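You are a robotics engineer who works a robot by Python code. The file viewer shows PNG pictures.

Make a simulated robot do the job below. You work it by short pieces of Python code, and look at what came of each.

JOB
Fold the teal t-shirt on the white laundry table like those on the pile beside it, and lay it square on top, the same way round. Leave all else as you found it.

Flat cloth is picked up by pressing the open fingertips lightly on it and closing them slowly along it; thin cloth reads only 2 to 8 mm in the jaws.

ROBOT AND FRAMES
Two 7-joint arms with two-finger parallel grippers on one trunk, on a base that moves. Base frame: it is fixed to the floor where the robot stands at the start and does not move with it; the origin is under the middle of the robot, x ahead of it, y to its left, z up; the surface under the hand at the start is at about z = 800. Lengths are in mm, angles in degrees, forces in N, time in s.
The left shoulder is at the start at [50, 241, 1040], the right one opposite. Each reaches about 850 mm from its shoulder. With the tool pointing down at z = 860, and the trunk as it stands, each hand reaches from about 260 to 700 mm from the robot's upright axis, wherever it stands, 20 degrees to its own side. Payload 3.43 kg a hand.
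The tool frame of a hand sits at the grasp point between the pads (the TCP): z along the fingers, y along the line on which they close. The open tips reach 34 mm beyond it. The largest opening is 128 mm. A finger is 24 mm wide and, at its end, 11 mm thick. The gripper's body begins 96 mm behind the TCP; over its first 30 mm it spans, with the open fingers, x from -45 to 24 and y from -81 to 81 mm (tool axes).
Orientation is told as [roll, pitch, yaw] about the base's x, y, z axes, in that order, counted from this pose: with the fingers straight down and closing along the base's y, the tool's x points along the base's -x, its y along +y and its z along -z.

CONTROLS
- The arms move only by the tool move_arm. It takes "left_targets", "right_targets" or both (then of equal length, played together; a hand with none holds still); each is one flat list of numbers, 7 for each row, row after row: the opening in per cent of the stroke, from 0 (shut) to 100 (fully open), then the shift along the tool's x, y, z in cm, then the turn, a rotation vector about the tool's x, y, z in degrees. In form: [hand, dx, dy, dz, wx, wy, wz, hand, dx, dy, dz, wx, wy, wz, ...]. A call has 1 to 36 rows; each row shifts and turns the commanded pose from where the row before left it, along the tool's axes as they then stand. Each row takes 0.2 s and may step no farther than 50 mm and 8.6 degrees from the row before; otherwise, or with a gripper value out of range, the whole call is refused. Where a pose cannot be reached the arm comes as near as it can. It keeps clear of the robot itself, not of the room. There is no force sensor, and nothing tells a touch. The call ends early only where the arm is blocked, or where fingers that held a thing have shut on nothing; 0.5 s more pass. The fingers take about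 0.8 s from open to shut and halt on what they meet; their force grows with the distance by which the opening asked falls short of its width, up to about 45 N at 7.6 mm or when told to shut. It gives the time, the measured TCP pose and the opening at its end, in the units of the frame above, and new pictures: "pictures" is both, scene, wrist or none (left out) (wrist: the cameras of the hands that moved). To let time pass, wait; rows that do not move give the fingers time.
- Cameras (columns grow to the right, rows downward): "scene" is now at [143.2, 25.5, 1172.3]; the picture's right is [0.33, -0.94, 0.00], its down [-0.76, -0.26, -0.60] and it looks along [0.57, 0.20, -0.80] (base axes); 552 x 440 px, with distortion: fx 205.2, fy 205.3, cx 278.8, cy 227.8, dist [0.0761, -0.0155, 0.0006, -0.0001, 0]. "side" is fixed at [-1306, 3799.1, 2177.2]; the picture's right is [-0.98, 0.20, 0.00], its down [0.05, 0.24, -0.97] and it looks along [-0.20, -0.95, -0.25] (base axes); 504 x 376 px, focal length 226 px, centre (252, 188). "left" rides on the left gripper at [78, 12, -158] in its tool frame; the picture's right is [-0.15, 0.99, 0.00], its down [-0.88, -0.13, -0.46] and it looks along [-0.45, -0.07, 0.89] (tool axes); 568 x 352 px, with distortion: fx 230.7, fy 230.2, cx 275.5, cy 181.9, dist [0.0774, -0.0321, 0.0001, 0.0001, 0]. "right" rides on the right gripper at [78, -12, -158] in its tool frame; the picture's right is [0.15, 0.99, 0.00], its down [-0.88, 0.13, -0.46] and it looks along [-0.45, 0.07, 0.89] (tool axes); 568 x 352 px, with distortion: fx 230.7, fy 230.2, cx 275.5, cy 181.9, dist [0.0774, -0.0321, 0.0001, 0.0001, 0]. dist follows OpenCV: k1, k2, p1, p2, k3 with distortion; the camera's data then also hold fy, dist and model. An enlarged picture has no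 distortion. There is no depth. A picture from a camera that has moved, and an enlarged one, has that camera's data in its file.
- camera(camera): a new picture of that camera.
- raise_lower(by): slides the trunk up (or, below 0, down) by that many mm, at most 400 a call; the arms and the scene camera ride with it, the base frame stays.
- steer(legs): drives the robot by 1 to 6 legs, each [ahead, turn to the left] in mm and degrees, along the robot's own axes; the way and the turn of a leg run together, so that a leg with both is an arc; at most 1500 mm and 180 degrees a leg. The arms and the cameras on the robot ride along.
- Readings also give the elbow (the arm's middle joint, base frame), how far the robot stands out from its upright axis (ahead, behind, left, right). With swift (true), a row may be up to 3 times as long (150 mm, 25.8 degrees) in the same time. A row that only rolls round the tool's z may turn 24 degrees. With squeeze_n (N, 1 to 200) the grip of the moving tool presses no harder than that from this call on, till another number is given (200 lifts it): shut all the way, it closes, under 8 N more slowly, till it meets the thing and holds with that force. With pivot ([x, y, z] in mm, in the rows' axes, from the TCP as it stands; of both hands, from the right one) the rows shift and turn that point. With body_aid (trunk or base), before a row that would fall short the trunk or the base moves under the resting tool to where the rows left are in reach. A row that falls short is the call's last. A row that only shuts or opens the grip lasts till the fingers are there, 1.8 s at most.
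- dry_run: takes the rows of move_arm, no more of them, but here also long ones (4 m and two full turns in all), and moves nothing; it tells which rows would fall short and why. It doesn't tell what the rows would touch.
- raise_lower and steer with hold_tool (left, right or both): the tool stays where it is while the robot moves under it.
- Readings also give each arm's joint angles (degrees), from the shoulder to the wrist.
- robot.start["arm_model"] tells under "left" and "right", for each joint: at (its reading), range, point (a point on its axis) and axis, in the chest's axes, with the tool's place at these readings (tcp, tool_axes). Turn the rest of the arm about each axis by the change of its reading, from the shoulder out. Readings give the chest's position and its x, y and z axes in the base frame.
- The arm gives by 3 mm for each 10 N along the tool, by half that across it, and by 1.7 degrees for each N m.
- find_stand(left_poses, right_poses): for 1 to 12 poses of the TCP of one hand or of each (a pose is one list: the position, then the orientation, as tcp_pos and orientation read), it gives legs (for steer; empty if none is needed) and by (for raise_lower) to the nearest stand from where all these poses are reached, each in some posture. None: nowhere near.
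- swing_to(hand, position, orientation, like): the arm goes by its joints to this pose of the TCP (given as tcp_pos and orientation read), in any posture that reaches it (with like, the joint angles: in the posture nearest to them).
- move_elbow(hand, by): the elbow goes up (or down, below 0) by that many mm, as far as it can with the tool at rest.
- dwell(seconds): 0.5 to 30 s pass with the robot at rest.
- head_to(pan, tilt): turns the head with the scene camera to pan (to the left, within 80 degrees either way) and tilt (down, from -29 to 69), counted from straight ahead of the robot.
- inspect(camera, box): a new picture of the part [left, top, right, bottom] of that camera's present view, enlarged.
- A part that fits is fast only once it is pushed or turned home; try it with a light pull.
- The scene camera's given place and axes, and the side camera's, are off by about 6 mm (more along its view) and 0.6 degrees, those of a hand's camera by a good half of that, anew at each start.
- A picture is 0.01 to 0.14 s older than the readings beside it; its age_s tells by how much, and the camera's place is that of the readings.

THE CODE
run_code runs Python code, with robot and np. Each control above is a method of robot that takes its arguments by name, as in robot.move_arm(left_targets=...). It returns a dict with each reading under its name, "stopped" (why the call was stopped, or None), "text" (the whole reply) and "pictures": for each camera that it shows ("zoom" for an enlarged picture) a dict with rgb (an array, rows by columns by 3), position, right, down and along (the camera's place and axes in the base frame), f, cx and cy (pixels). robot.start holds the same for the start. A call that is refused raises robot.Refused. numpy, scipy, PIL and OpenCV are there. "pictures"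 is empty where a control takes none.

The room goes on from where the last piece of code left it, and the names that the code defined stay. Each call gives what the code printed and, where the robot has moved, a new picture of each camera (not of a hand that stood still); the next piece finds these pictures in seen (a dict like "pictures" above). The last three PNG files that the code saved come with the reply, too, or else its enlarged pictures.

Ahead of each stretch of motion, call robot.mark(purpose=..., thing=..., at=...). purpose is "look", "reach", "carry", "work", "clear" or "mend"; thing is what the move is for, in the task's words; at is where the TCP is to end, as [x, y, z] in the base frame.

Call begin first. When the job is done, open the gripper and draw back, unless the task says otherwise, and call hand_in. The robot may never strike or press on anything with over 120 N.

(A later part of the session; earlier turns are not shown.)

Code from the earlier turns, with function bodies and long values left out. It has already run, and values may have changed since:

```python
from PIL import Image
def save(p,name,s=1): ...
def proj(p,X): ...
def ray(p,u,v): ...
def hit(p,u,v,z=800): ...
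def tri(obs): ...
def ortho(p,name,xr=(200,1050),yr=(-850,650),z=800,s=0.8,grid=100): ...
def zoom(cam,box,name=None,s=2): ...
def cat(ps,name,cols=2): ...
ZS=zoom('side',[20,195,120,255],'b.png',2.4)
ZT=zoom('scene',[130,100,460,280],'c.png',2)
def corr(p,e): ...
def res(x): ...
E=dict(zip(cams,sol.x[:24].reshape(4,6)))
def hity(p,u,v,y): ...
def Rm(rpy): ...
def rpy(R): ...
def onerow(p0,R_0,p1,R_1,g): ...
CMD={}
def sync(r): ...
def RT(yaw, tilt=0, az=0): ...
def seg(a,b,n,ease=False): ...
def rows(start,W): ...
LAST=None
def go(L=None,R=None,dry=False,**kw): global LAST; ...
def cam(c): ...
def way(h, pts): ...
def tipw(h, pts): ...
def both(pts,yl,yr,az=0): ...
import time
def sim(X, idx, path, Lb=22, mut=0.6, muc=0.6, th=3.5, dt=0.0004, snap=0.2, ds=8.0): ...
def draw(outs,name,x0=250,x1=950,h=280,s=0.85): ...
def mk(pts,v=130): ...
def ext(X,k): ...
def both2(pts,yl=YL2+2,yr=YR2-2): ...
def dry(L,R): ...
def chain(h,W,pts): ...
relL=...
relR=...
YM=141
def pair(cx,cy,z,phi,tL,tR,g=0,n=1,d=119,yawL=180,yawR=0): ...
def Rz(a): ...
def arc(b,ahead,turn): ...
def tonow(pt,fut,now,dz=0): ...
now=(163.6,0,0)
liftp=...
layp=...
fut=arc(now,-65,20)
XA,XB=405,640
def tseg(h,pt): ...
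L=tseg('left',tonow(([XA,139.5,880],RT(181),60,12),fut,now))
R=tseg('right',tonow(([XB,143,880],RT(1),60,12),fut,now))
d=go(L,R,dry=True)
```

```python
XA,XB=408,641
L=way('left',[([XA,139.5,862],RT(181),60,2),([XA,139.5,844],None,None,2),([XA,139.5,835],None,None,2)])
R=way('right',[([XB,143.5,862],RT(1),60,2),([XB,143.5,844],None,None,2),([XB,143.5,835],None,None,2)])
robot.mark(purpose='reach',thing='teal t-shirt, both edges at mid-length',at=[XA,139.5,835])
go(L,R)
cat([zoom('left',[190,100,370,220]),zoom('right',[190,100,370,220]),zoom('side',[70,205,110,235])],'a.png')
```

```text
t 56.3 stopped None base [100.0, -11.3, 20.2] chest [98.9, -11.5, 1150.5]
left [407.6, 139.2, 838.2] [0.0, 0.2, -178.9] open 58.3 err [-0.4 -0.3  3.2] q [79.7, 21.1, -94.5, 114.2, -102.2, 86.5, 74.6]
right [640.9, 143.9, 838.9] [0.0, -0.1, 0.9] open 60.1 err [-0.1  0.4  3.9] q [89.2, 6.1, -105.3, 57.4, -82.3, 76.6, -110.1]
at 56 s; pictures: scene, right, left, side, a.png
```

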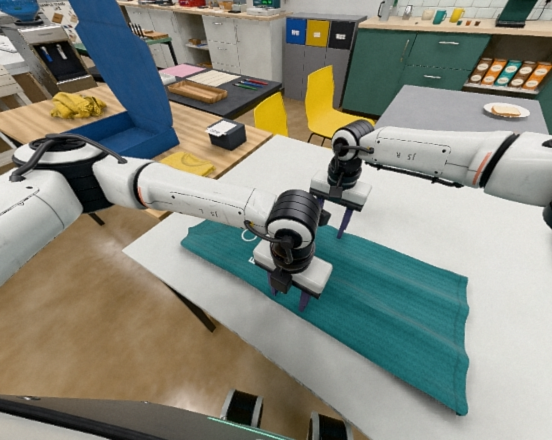

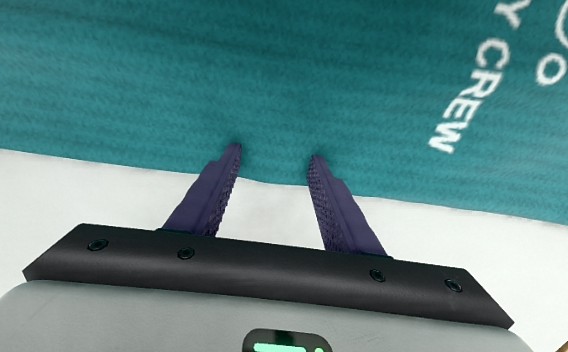

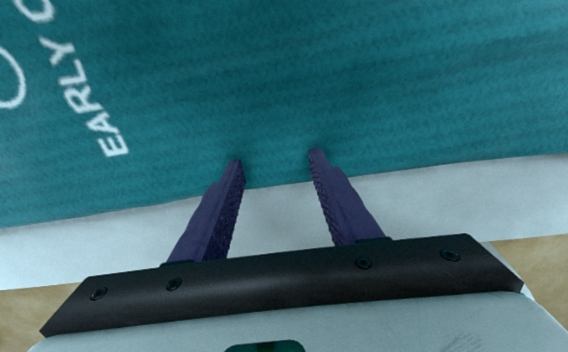

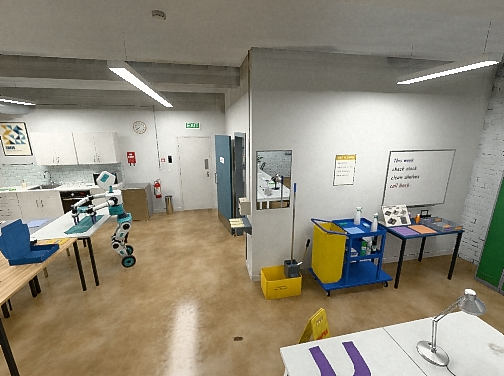

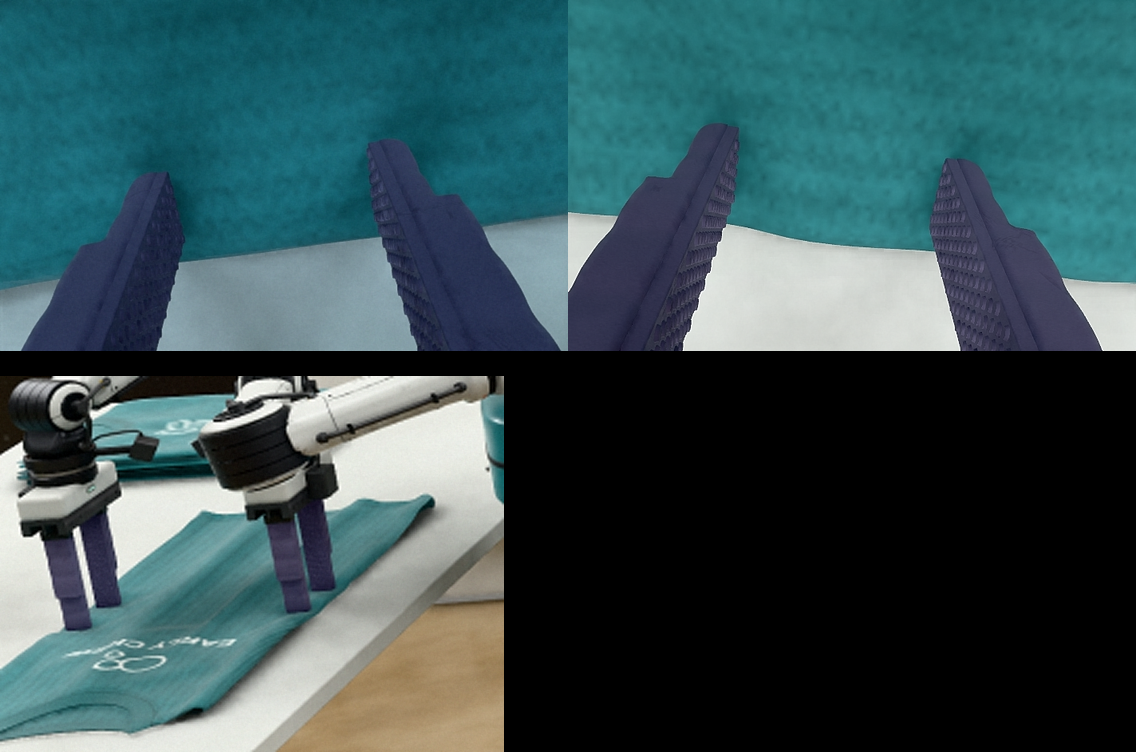

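```python
robot.mark(purpose='work',thing='pinch the teal t-shirt at mid-length',at=[XA,139.5,835])
go(way('left',[(None,None,0,9)]),way('right',[(None,None,0,9)]))
cat([zoom('left',[190,100,370,220]),zoom('right',[190,100,370,220]),zoom('side',[70,210,105,236]),zoom('scene',[240,255,340,335])],'a.png')
```

```text
t 64.8 stopped None base [100.0, -11.3, 20.2] chest [99.1, -11.5, 1150.2]
left [407.8, 139.2, 838.3] [0.3, 0.4, -179.1] open 7.9 err [-0.2 -0.3  3.3] q [79.7, 21.4, -94.3, 114.4, -102.3, 86.3, 74.4]
right [640.8, 144.3, 839.0] [0.0, -0.3, 0.9] open 8.3 err [-0.2  0.8  4. ] q [89.3, 6.2, -105.3, 57.6, -82.5, 76.6, -109.9]
at 65 s; pictures: scene, right, left, side, a.png
```

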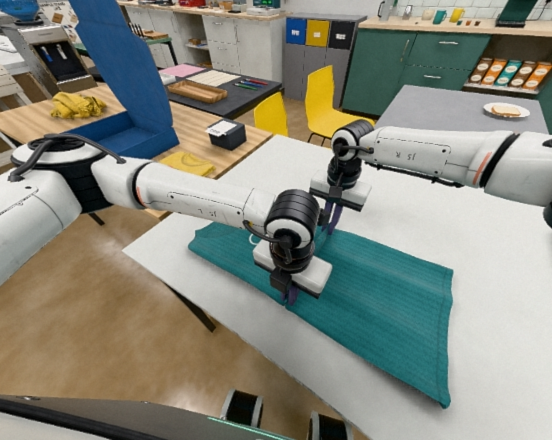

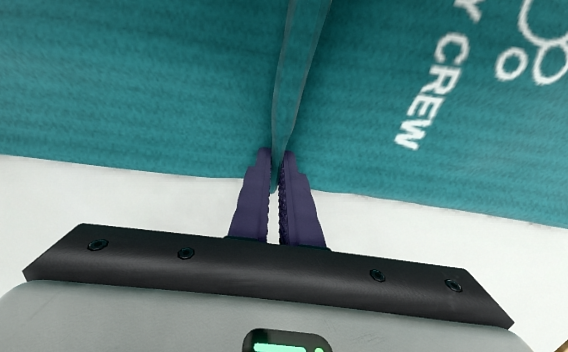

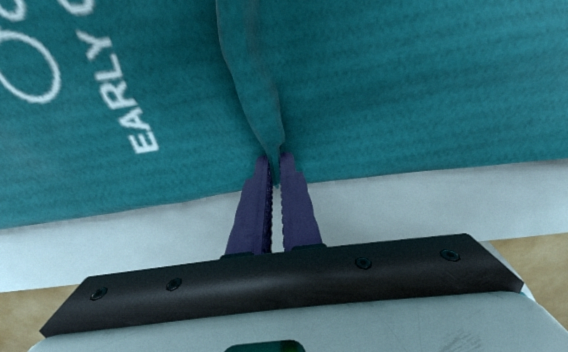

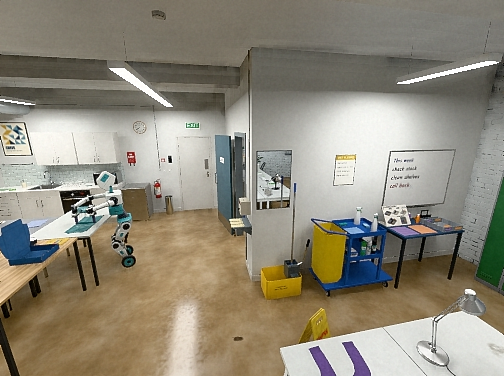

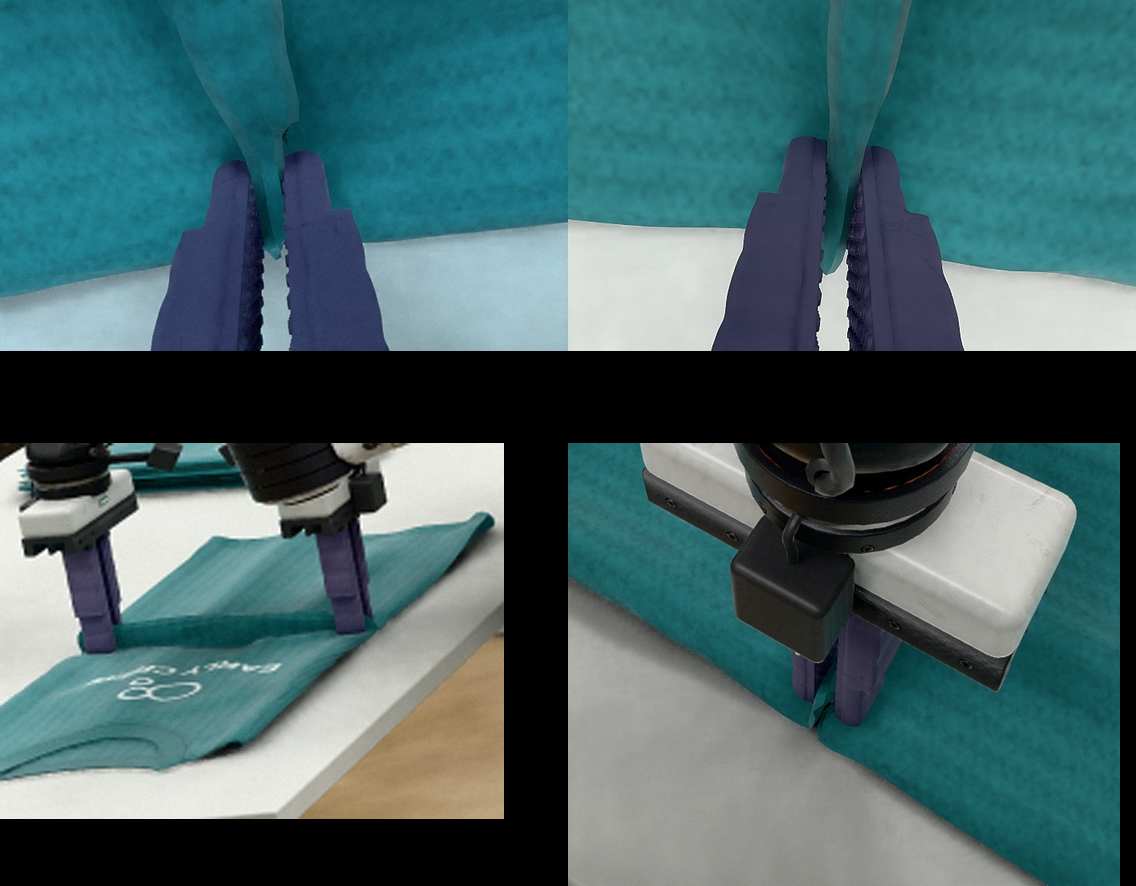

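```python
def pw(ps):
    q=[pair(*p[:6],g=(p[7] if len(p)>7 else 0),n=p[6],d=117.5) for p in ps]
    return tipw('left',[a for a,b in q]),tipw('right',[b for a,b in q])
lift1=[(524.5,141.5,820,1,0,0,2),(525,142,900,1,0,3,4),(527,144,990,1,0,10,4),(530,146,1070,0,0,17,4)]
lift2=[(538,146,1150,-8,3,24,4),(545,144,1190,-28,14,32,4),(545,142,1200,-50,30,40,4),(540,140,1200,-70,45,45,4)]
d=go(*pw(lift1+lift2),dry=True)
if 'every row' in d['text']:
    robot.mark(purpose='work',thing='fold the teal t-shirt in half by lifting its middle',at=[412,146,1104])
    go(*pw(lift1))
    zoom('side',[45,185,115,245],'a.png',2)
```

```text
left_targets 30 max step 22.5 6.8
right_targets 30 max step 22.4 5.8
every row is in reach
t 68.1 stopped None base [100.0, -11.3, 20.2] chest [100.0, -11.2, 1149.5]
left [411.9, 146.1, 1104.4] [-0.1, -0.1, 179.9] open 7.9 err [-0.6  0.1  0.4] q [114.5, 20.5, -80.8, 104.0, -62.9, 100.9, 67.6]
right [647.1, 136.0, 1102.9] [16.8, 0.1, 0.1] open 7.9 err [-0.4 -0.1  0.4] q [109.3, 18.1, -88.7, 64.3, -70.0, 88.8, -110.9]
at 68 s; pictures: scene, right, left, side, a.png
```

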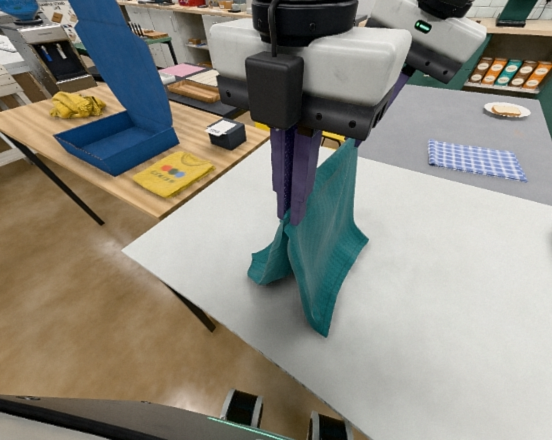

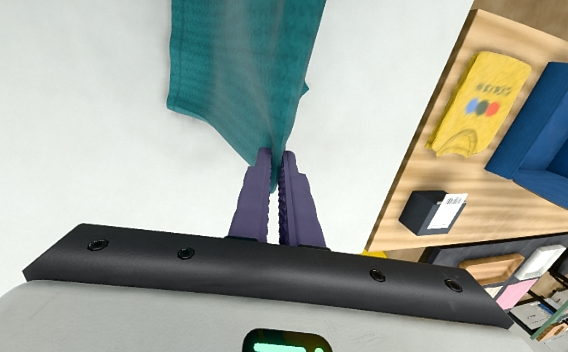

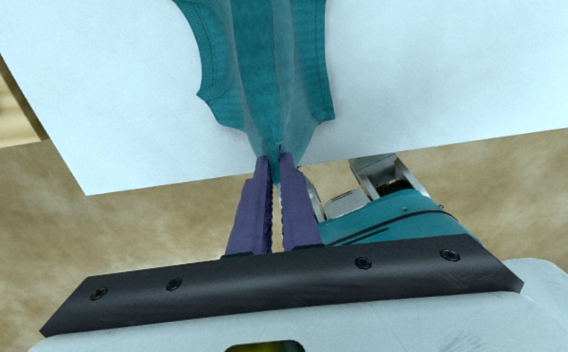

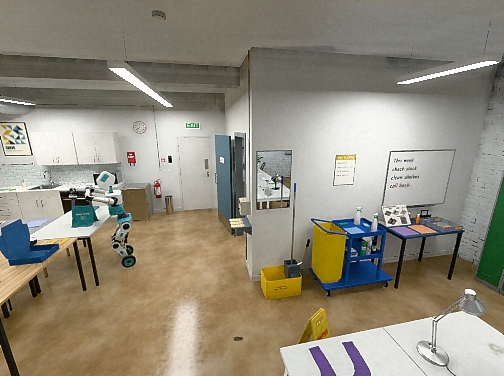

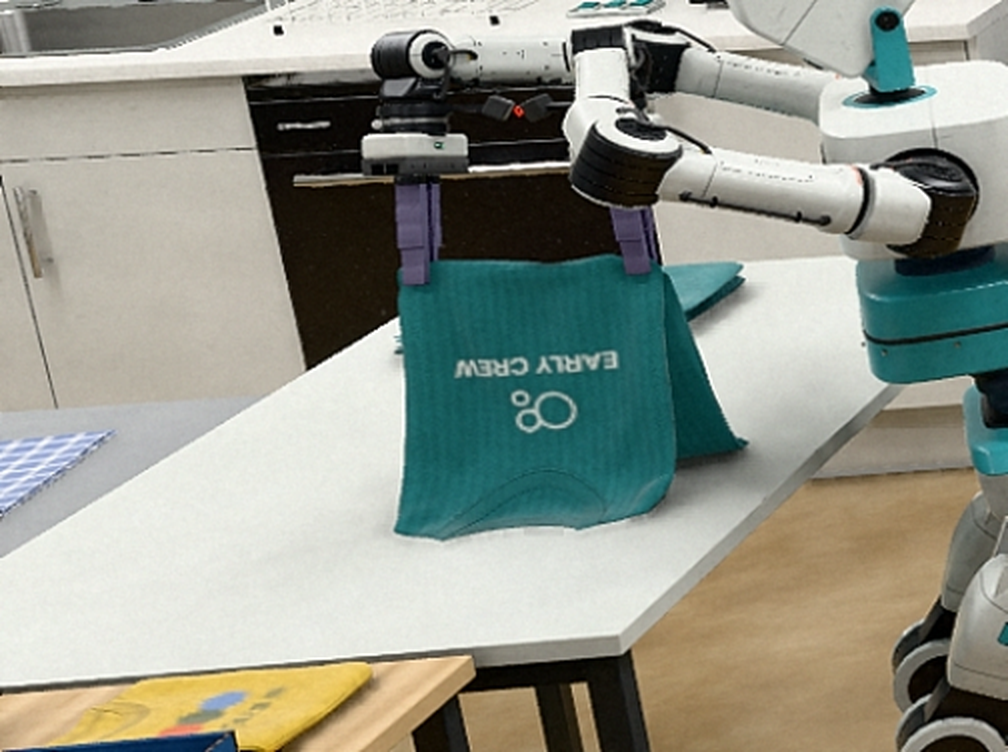

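```python
robot.mark(purpose='carry',thing='folded teal t-shirt',at=[477,242,1224])
go(*pw(lift2))
zoom('side',[45,175,115,240],'a.png',2);zoom('scene',[100,0,460,330],'b.png',2);
```

```text
t 72.7 stopped None base [100.0, -11.3, 20.2] chest [100.1, -11.3, 1150.5]
left [476.9, 241.8, 1223.8] [-45.0, -0.2, 110.0] open 7.6 err [-0.3 -0.4 -0.2] q [141.1, 34.5, -94.6, 116.5, -86.0, 86.7, -8.7]
right [557.7, 20.1, 1223.8] [45.2, 0.3, -69.9] open 7.6 err [ 0.1 -1.3 -0.2] q [139.6, 39.0, -92.8, 118.7, -87.0, 88.3, -10.1]
at 74 s; pictures: scene, right, left, side, a.png, b.png
```

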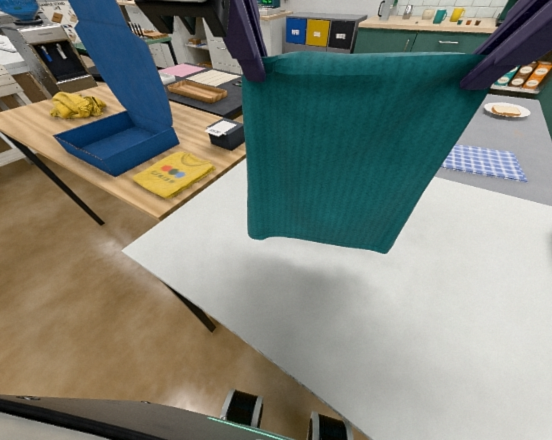

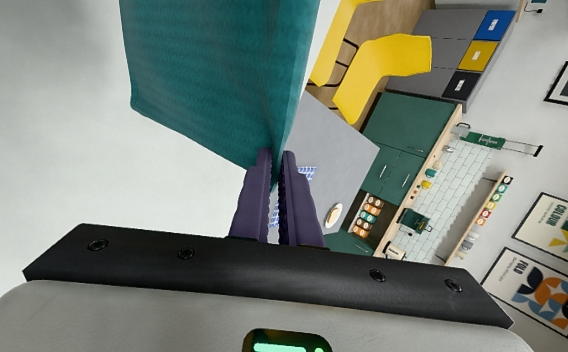

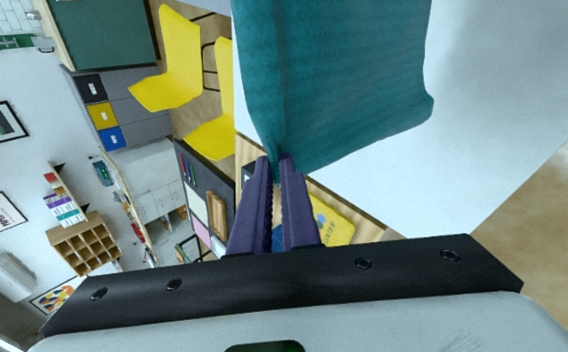

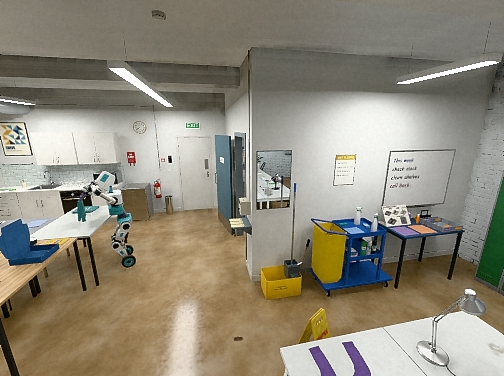

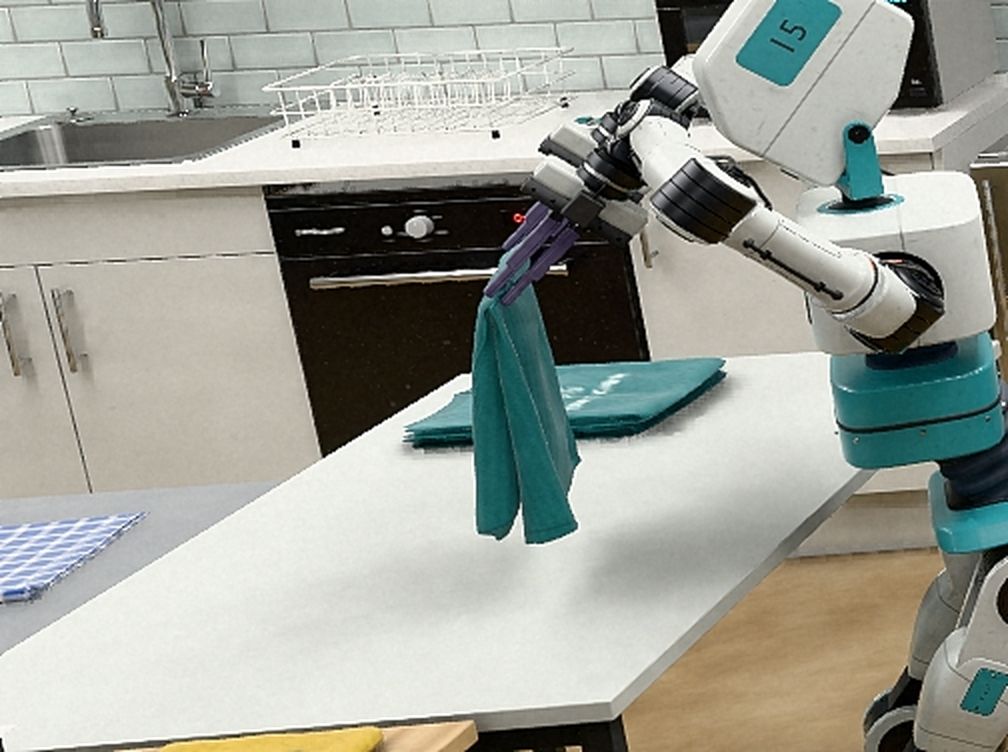

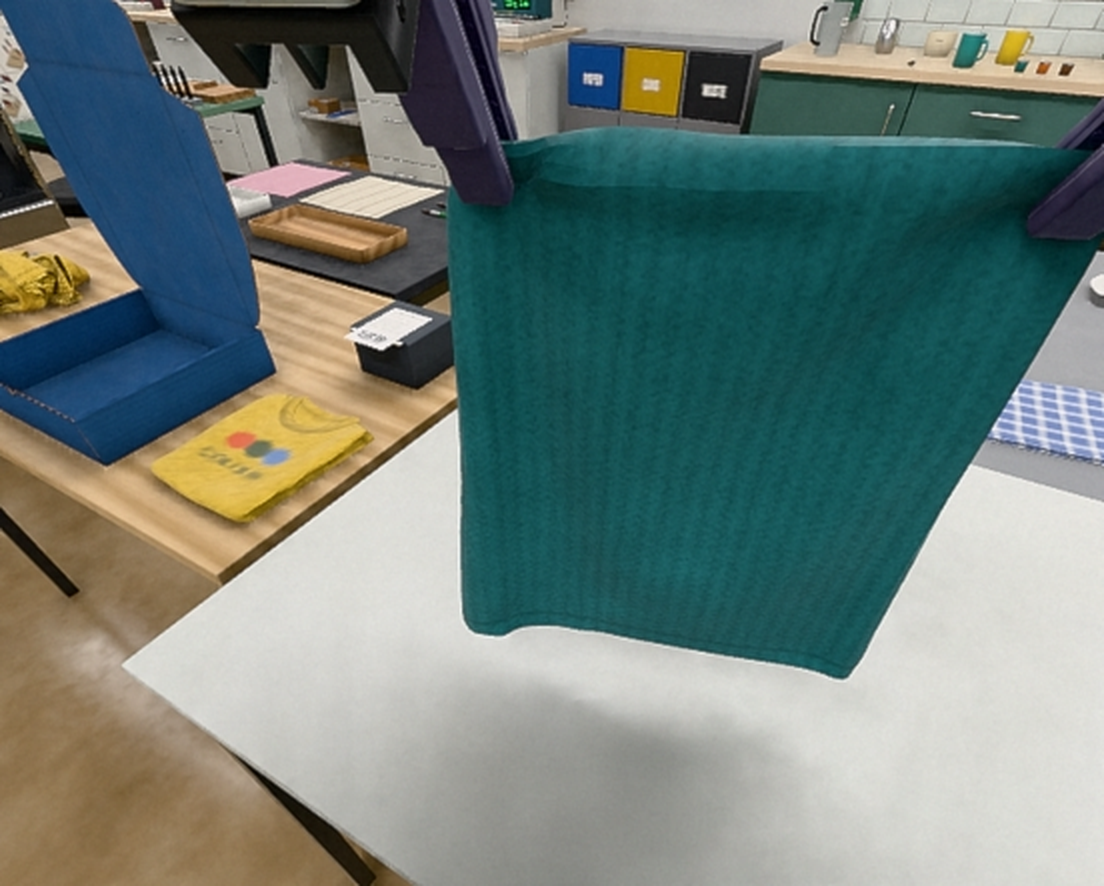

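```python
print({k:(np.round(v[0],1),np.round(rpy(v[1]),1),v[2]) for k,v in CMD.items()})
print(LAST['left_opening'],LAST['right_opening'],LAST['robot x, y, heading'],LAST['stands out'])
zt=corr(ZT,E['scene'])
print('leg foot',[hit(zt,u/2,v/2,0) for u,v in ((766,838),(780,851))])
a=corr(zoom('side',[45,175,115,240],'a.png',2),E['side']);b=corr(zoom('scene',[100,0,460,330],'b.png',2),E['scene'])
print('hem left',tri([(b,485/2,634/2),(a,548/2,542/2)]))
print('hem right',tri([(b,848/2,678/2),(a,578/2,462/2)]))
b0=(100.1,-11.3,20.2)
legs=[[-85,-40],[0,-70.2],[300,0],[236,90]]
for l in legs: b0=arc(b0,*l);print(np.round(b0,1))
zoom('side',[70,170,170,285],'c.png',2);
```

```text
{'left': (array([ 477.2,  242.2, 1224. ]), array([-45.,   0., 110.]), 0.0), 'right': (array([ 557.6,   21.4, 1224. ]), array([ 45.,   0., -70.]), 0.0)}
7.6 7.6 [100.0, -11.3, 20.2] [480.0, 280.0, 460.0, 480.0]
leg foot [array([ 333.5, -721.2,    0. ]), array([ 305.3, -722.4,    0. ])]
hem left (array([476.3, 273.1, 881.5]), [array([ 1.4, -5.2]), array([4.1, 1.4])])
hem right (array([569.9,  -3.8, 896. ]), [array([ 0.1, -0.3]), array([0.2, 0.1])])
[ 16.8 -11.6 -19.8]
[ 16.8 -11.6 -90. ]
[  16.8 -311.6  -90. ]
[ 167.1 -461.8    0. ]
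at 74 s; pictures: a.png, b.png, c.png
```

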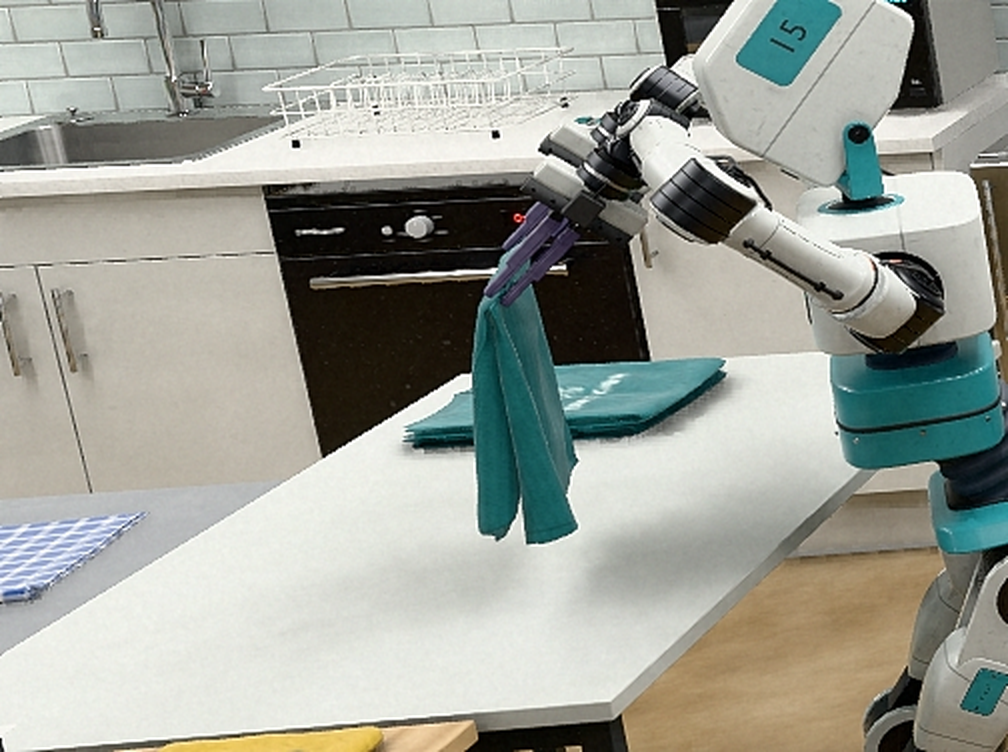

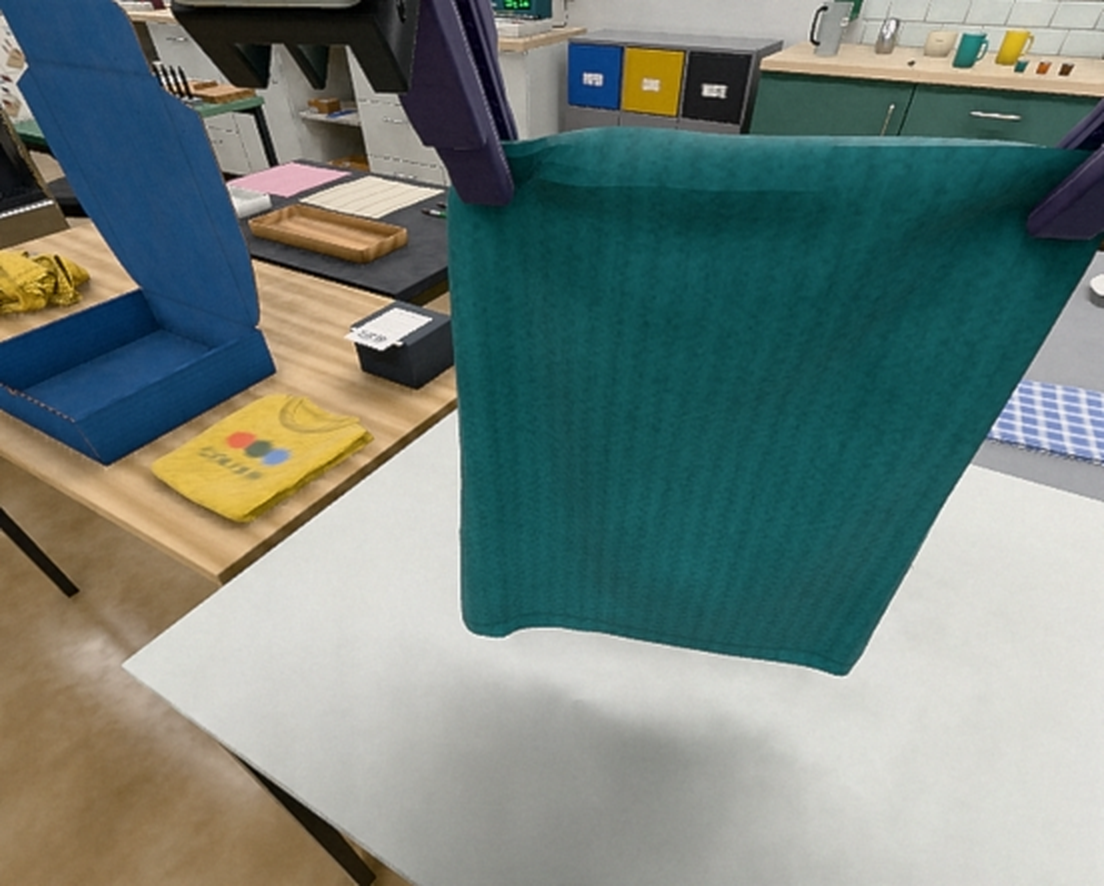

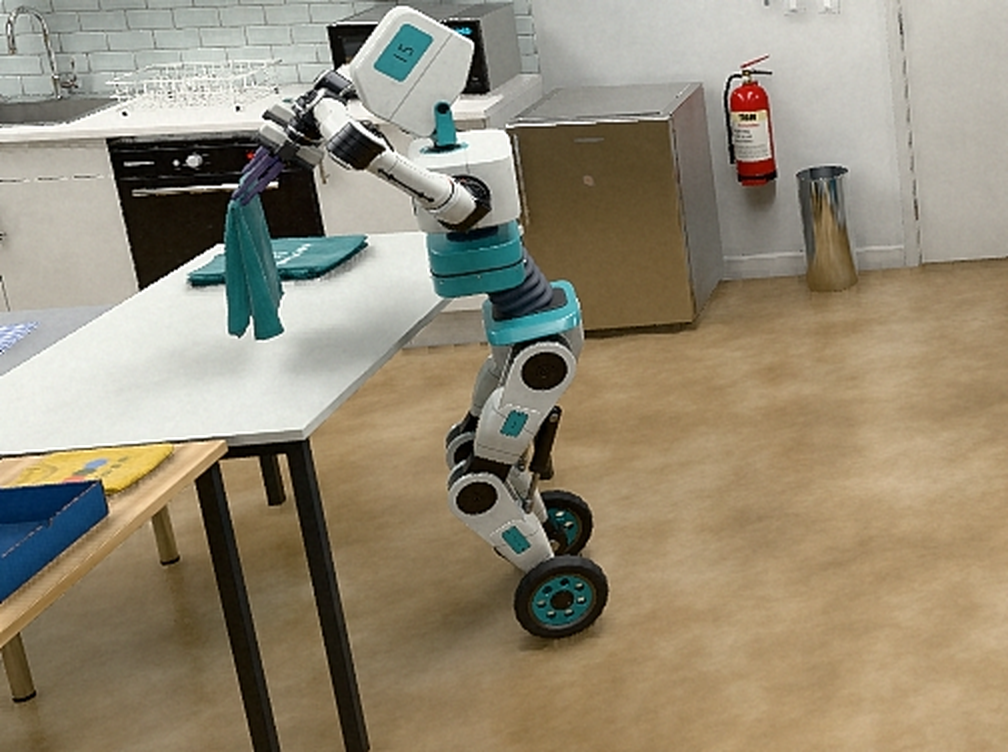

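```python
robot.mark(purpose='carry',thing='folded teal t-shirt to the pile',at=[608,-350,1224])
r=robot.steer(legs=[[-85,-40],[0,-70.2],[295,0],[236,90]]);print(r['text']);sync(r);LAST=r
zoom('side',[60,170,150,250],'a.png',2);zoom('scene',[100,20,520,350],'b.png',2);
```

```text
time: 85.4
left_tcp_pos: [596.3, -349.8, 1224.3]
left_orientation: [-44.8, -0.2, 89.9]
left_opening: 7.6
left_joint angles: [141.0, 34.5, -94.4, 116.3, -85.8, 87.0, -8.8]
left_elbow: [374.0, -57.0, 1357.0]
right_tcp_pos: [595.4, -585.7, 1224.0]
right_orientation: [45.0, 0.2, -90.0]
right_opening: 7.6
right_joint angles: [139.4, 38.9, -92.5, 118.5, -86.9, 88.5, -10.4]
right_elbow: [371.0, -877.0, 1342.0]
trunk travel left (down, up): [-322.0, 79.0]
robot x, y, heading: [153.9, -459.8, -0.1]
stands out: [480.0, 280.0, 460.0, 480.0]
chest position: [155.2, -456.9, 1150.5]
chest axes: [[1.0, 0.0001, 0.0], [-0.0001, 1.0, 0.0001], [0.0, -0.0001, 1.0]]
head pan, tilt: [11.9, 50.0]
cut short: leg 4
at 87 s; pictures: scene, right, left, side, a.png, b.png
```

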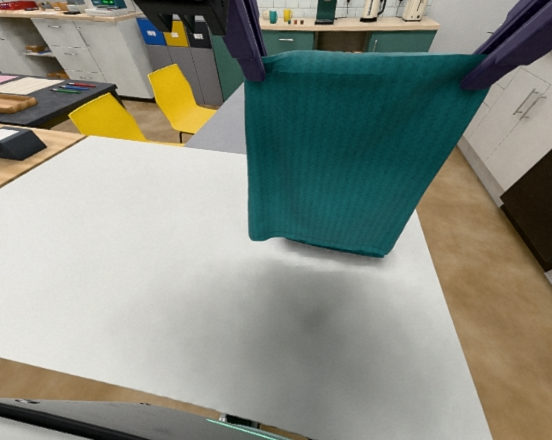

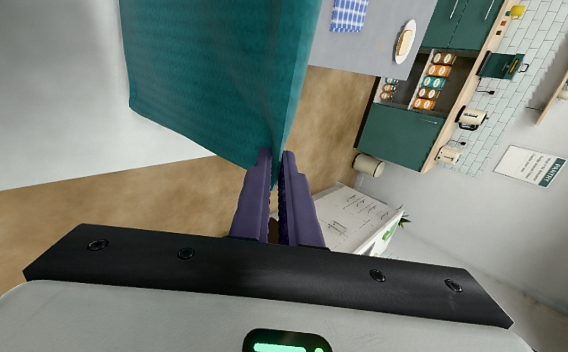

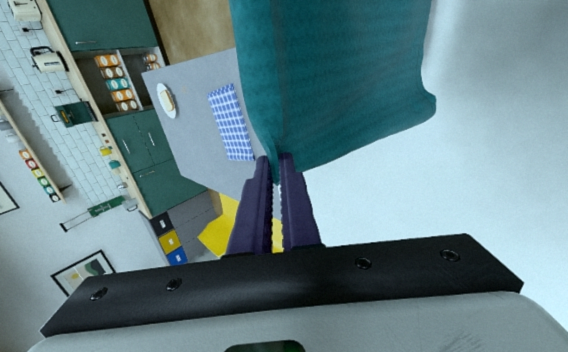

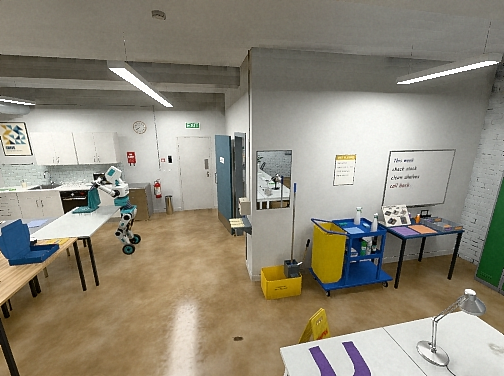

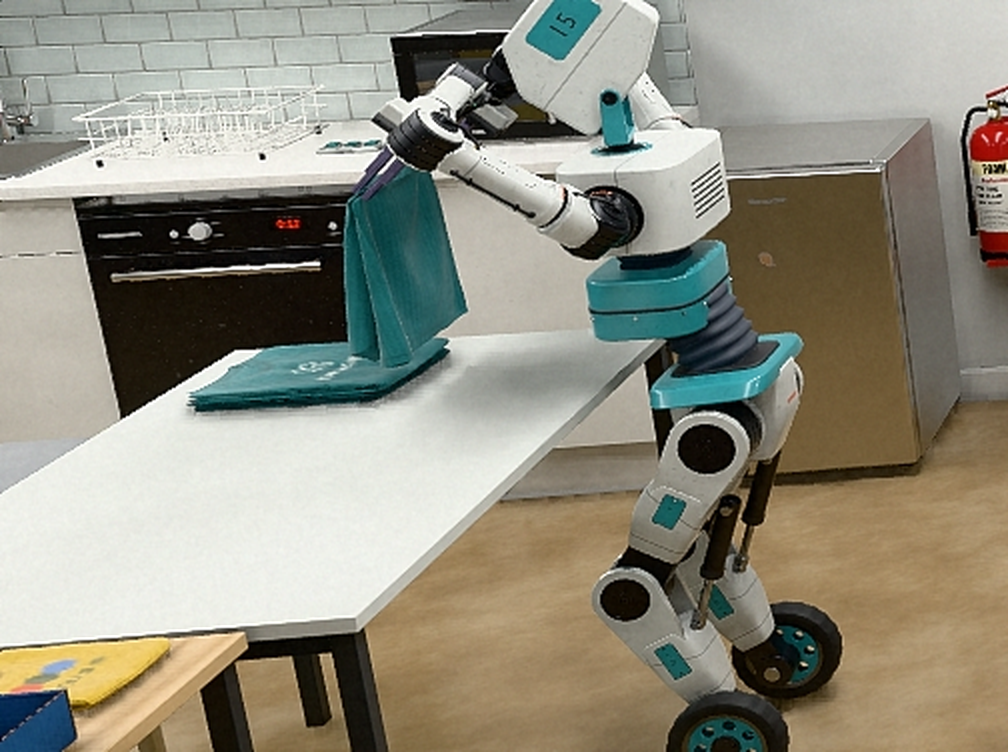

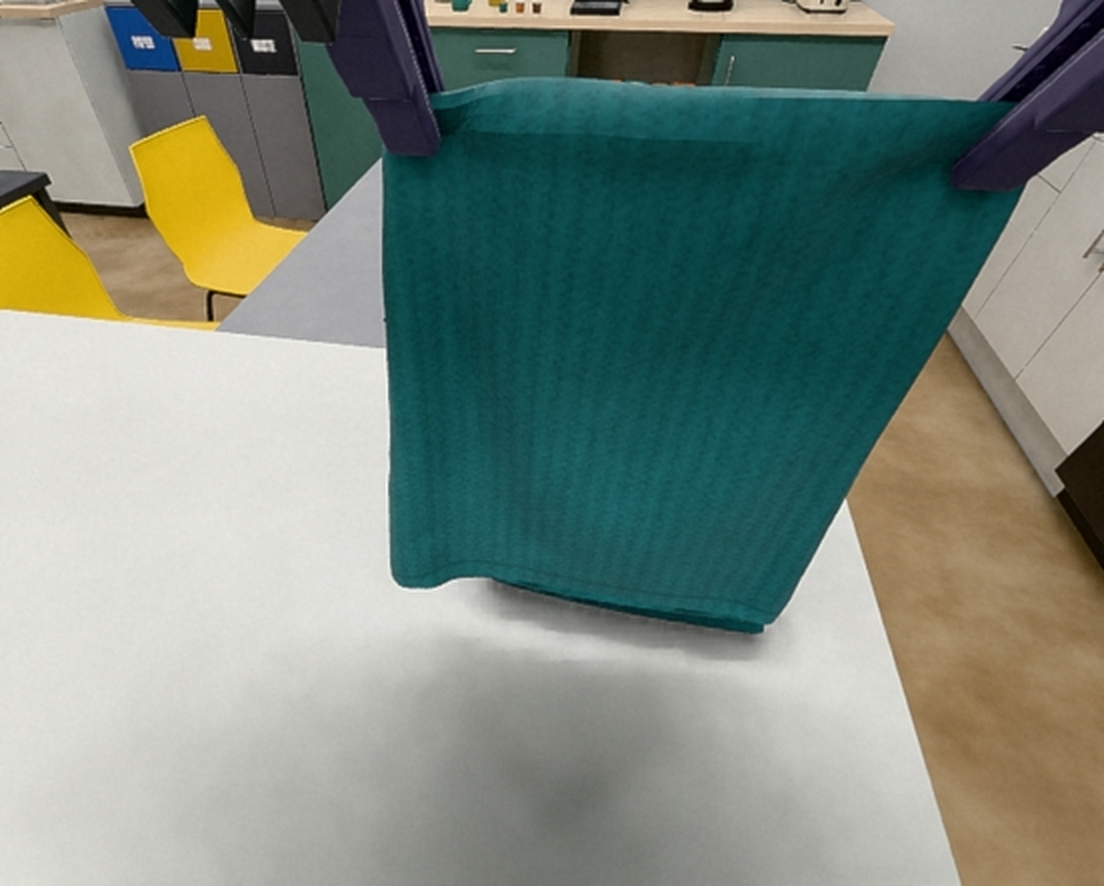

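```python
print('stopped:',r['stopped'],{k:v for k,v in r.items() if 'cut' in k})
sc=cam('scene')
ortho(sc,'c.png',xr=(250,1120),yr=(-850,100),z=802,s=1.0,grid=50);
zs=corr(zoom('side',[20,195,120,255],None),E['side'])
d=np.abs(np.asarray(zs['rgb']).astype(int)-np.asarray(ZS['rgb']).astype(int)).astype(np.uint8)
cat([zs,ZS,d*2,zoom('side',[100,225,150,265])],'a.png')
def pw(ps):
    q=[pair(*p[:6],g=(p[7] if len(p)>7 else 0),n=p[6],d=117.5) for p in ps]
    return tipw('left',[a for a,b in q]),tipw('right',[b for a,b in q])
YC=-515
for xt,tt in ((1000,65),(1020,68),(1035,72)):
    ps=[(800,-495,1200,-90,55,55,2),(xt,YC,1190,-90,tt,tt,2),(xt-10,YC,1160,-90,tt,tt,1),(940,YC,1110,-90,62,62,1),(850,YC,1010,-90,54,54,1),(750,YC,910,-90,50,50,1),(672,YC,858,-90,50,50,1),(630,YC,880,-90,50,50,1)]
    print(xt,tt,dry(*pw(ps)))
```

```text
stopped: None {'cut short': 'leg 4'}
1000 65 every row is in reach
1020 68 every row is in reach
1035 72 every row is in reach
at 87 s; pictures: scene, side, c.png, a.png
```

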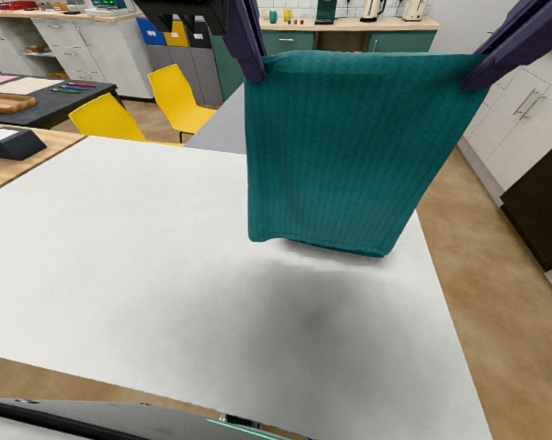

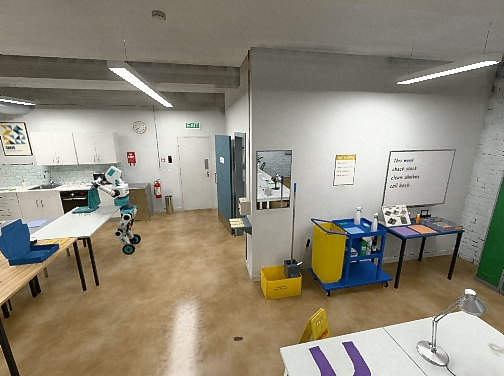

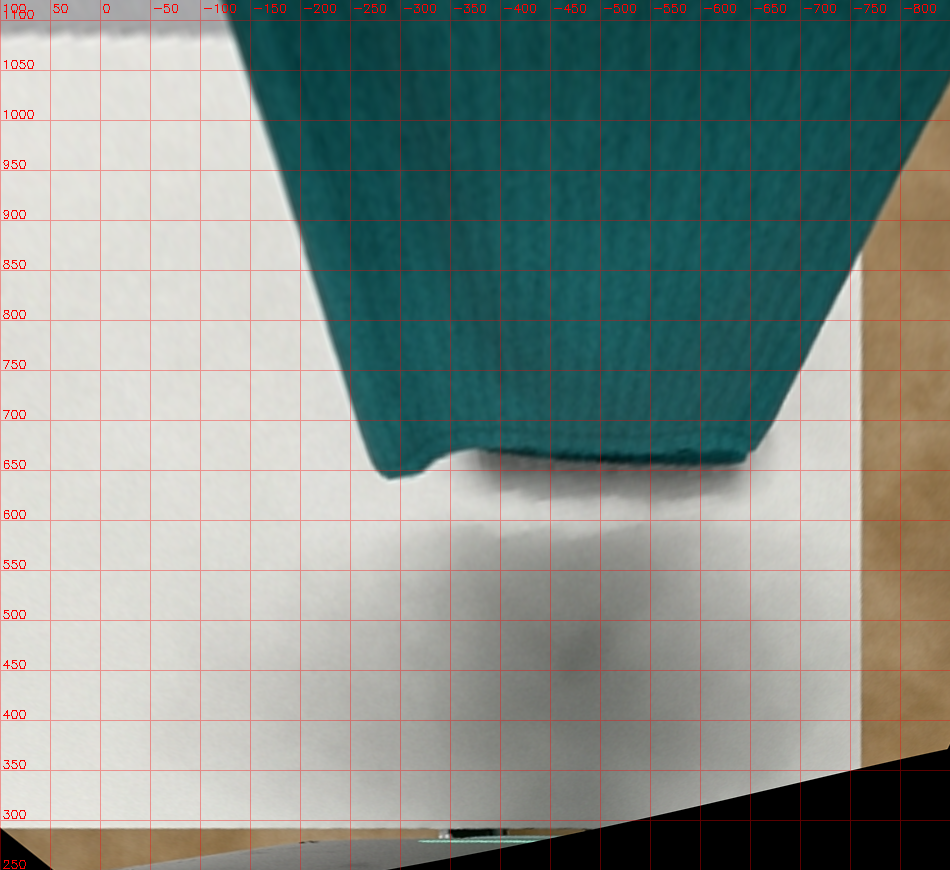

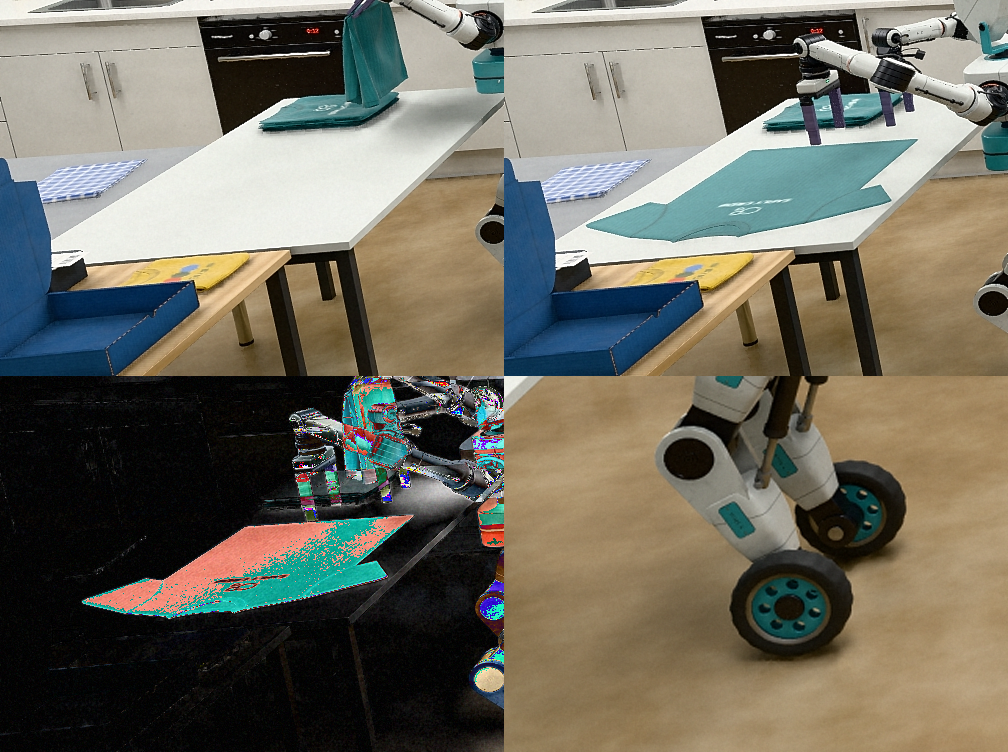

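```python
n=15;ps=[]
for i in range(1,n+1):
    t=i/n;e=0.25*t+0.75*(3*t*t-2*t**3)
    ps.append((620+(1030-620)*e,-468+(-516+468)*min(1,e*1.3),1200+8*np.sin(np.pi*e)-10*e,-90,45+27*e,45+27*e,1))
L,R=pw(ps)
d=go(L,R,dry=True)
if 'every row' in d['text']:
    robot.mark(purpose='carry',thing='folded teal t-shirt onto the pile',at=[998,-398,1200])
    go(L,R)
    time.sleep(1.5)
    ZA=corr(zoom('side',[60,175,120,225],'a.png',2),E['side']);ZB=corr(zoom('scene',[240,60,440,280],'b.png',2),E['scene'])
    ortho(ZB,'c.png',xr=(600,1100),yr=(-750,-300),z=828,s=1.8,grid=50);
```

```text
left_targets 15 max step 37.3 2.5
right_targets 15 max step 37.3 2.5
every row is in reach
t 90.4 stopped None base [154.0, -459.8, -0.1] chest [155.4, -456.8, 1150.2]
left [997.4, -398.3, 1200.2] [-72.0, 0.0, 89.8] open 7.6 err [-0.3  0.2 -0.3] q [104.3, -8.8, -103.2, 18.1, -115.3, 37.5, -43.5]
right [997.7, -633.0, 1201.2] [71.8, 0.0, -89.8] open 7.6 err [0.  0.5 0.7] q [106.6, 13.5, -102.3, 41.1, -119.2, 36.4, -41.1]
at 92 s; pictures: scene, right, left, side, a.png, b.png, c.png
```

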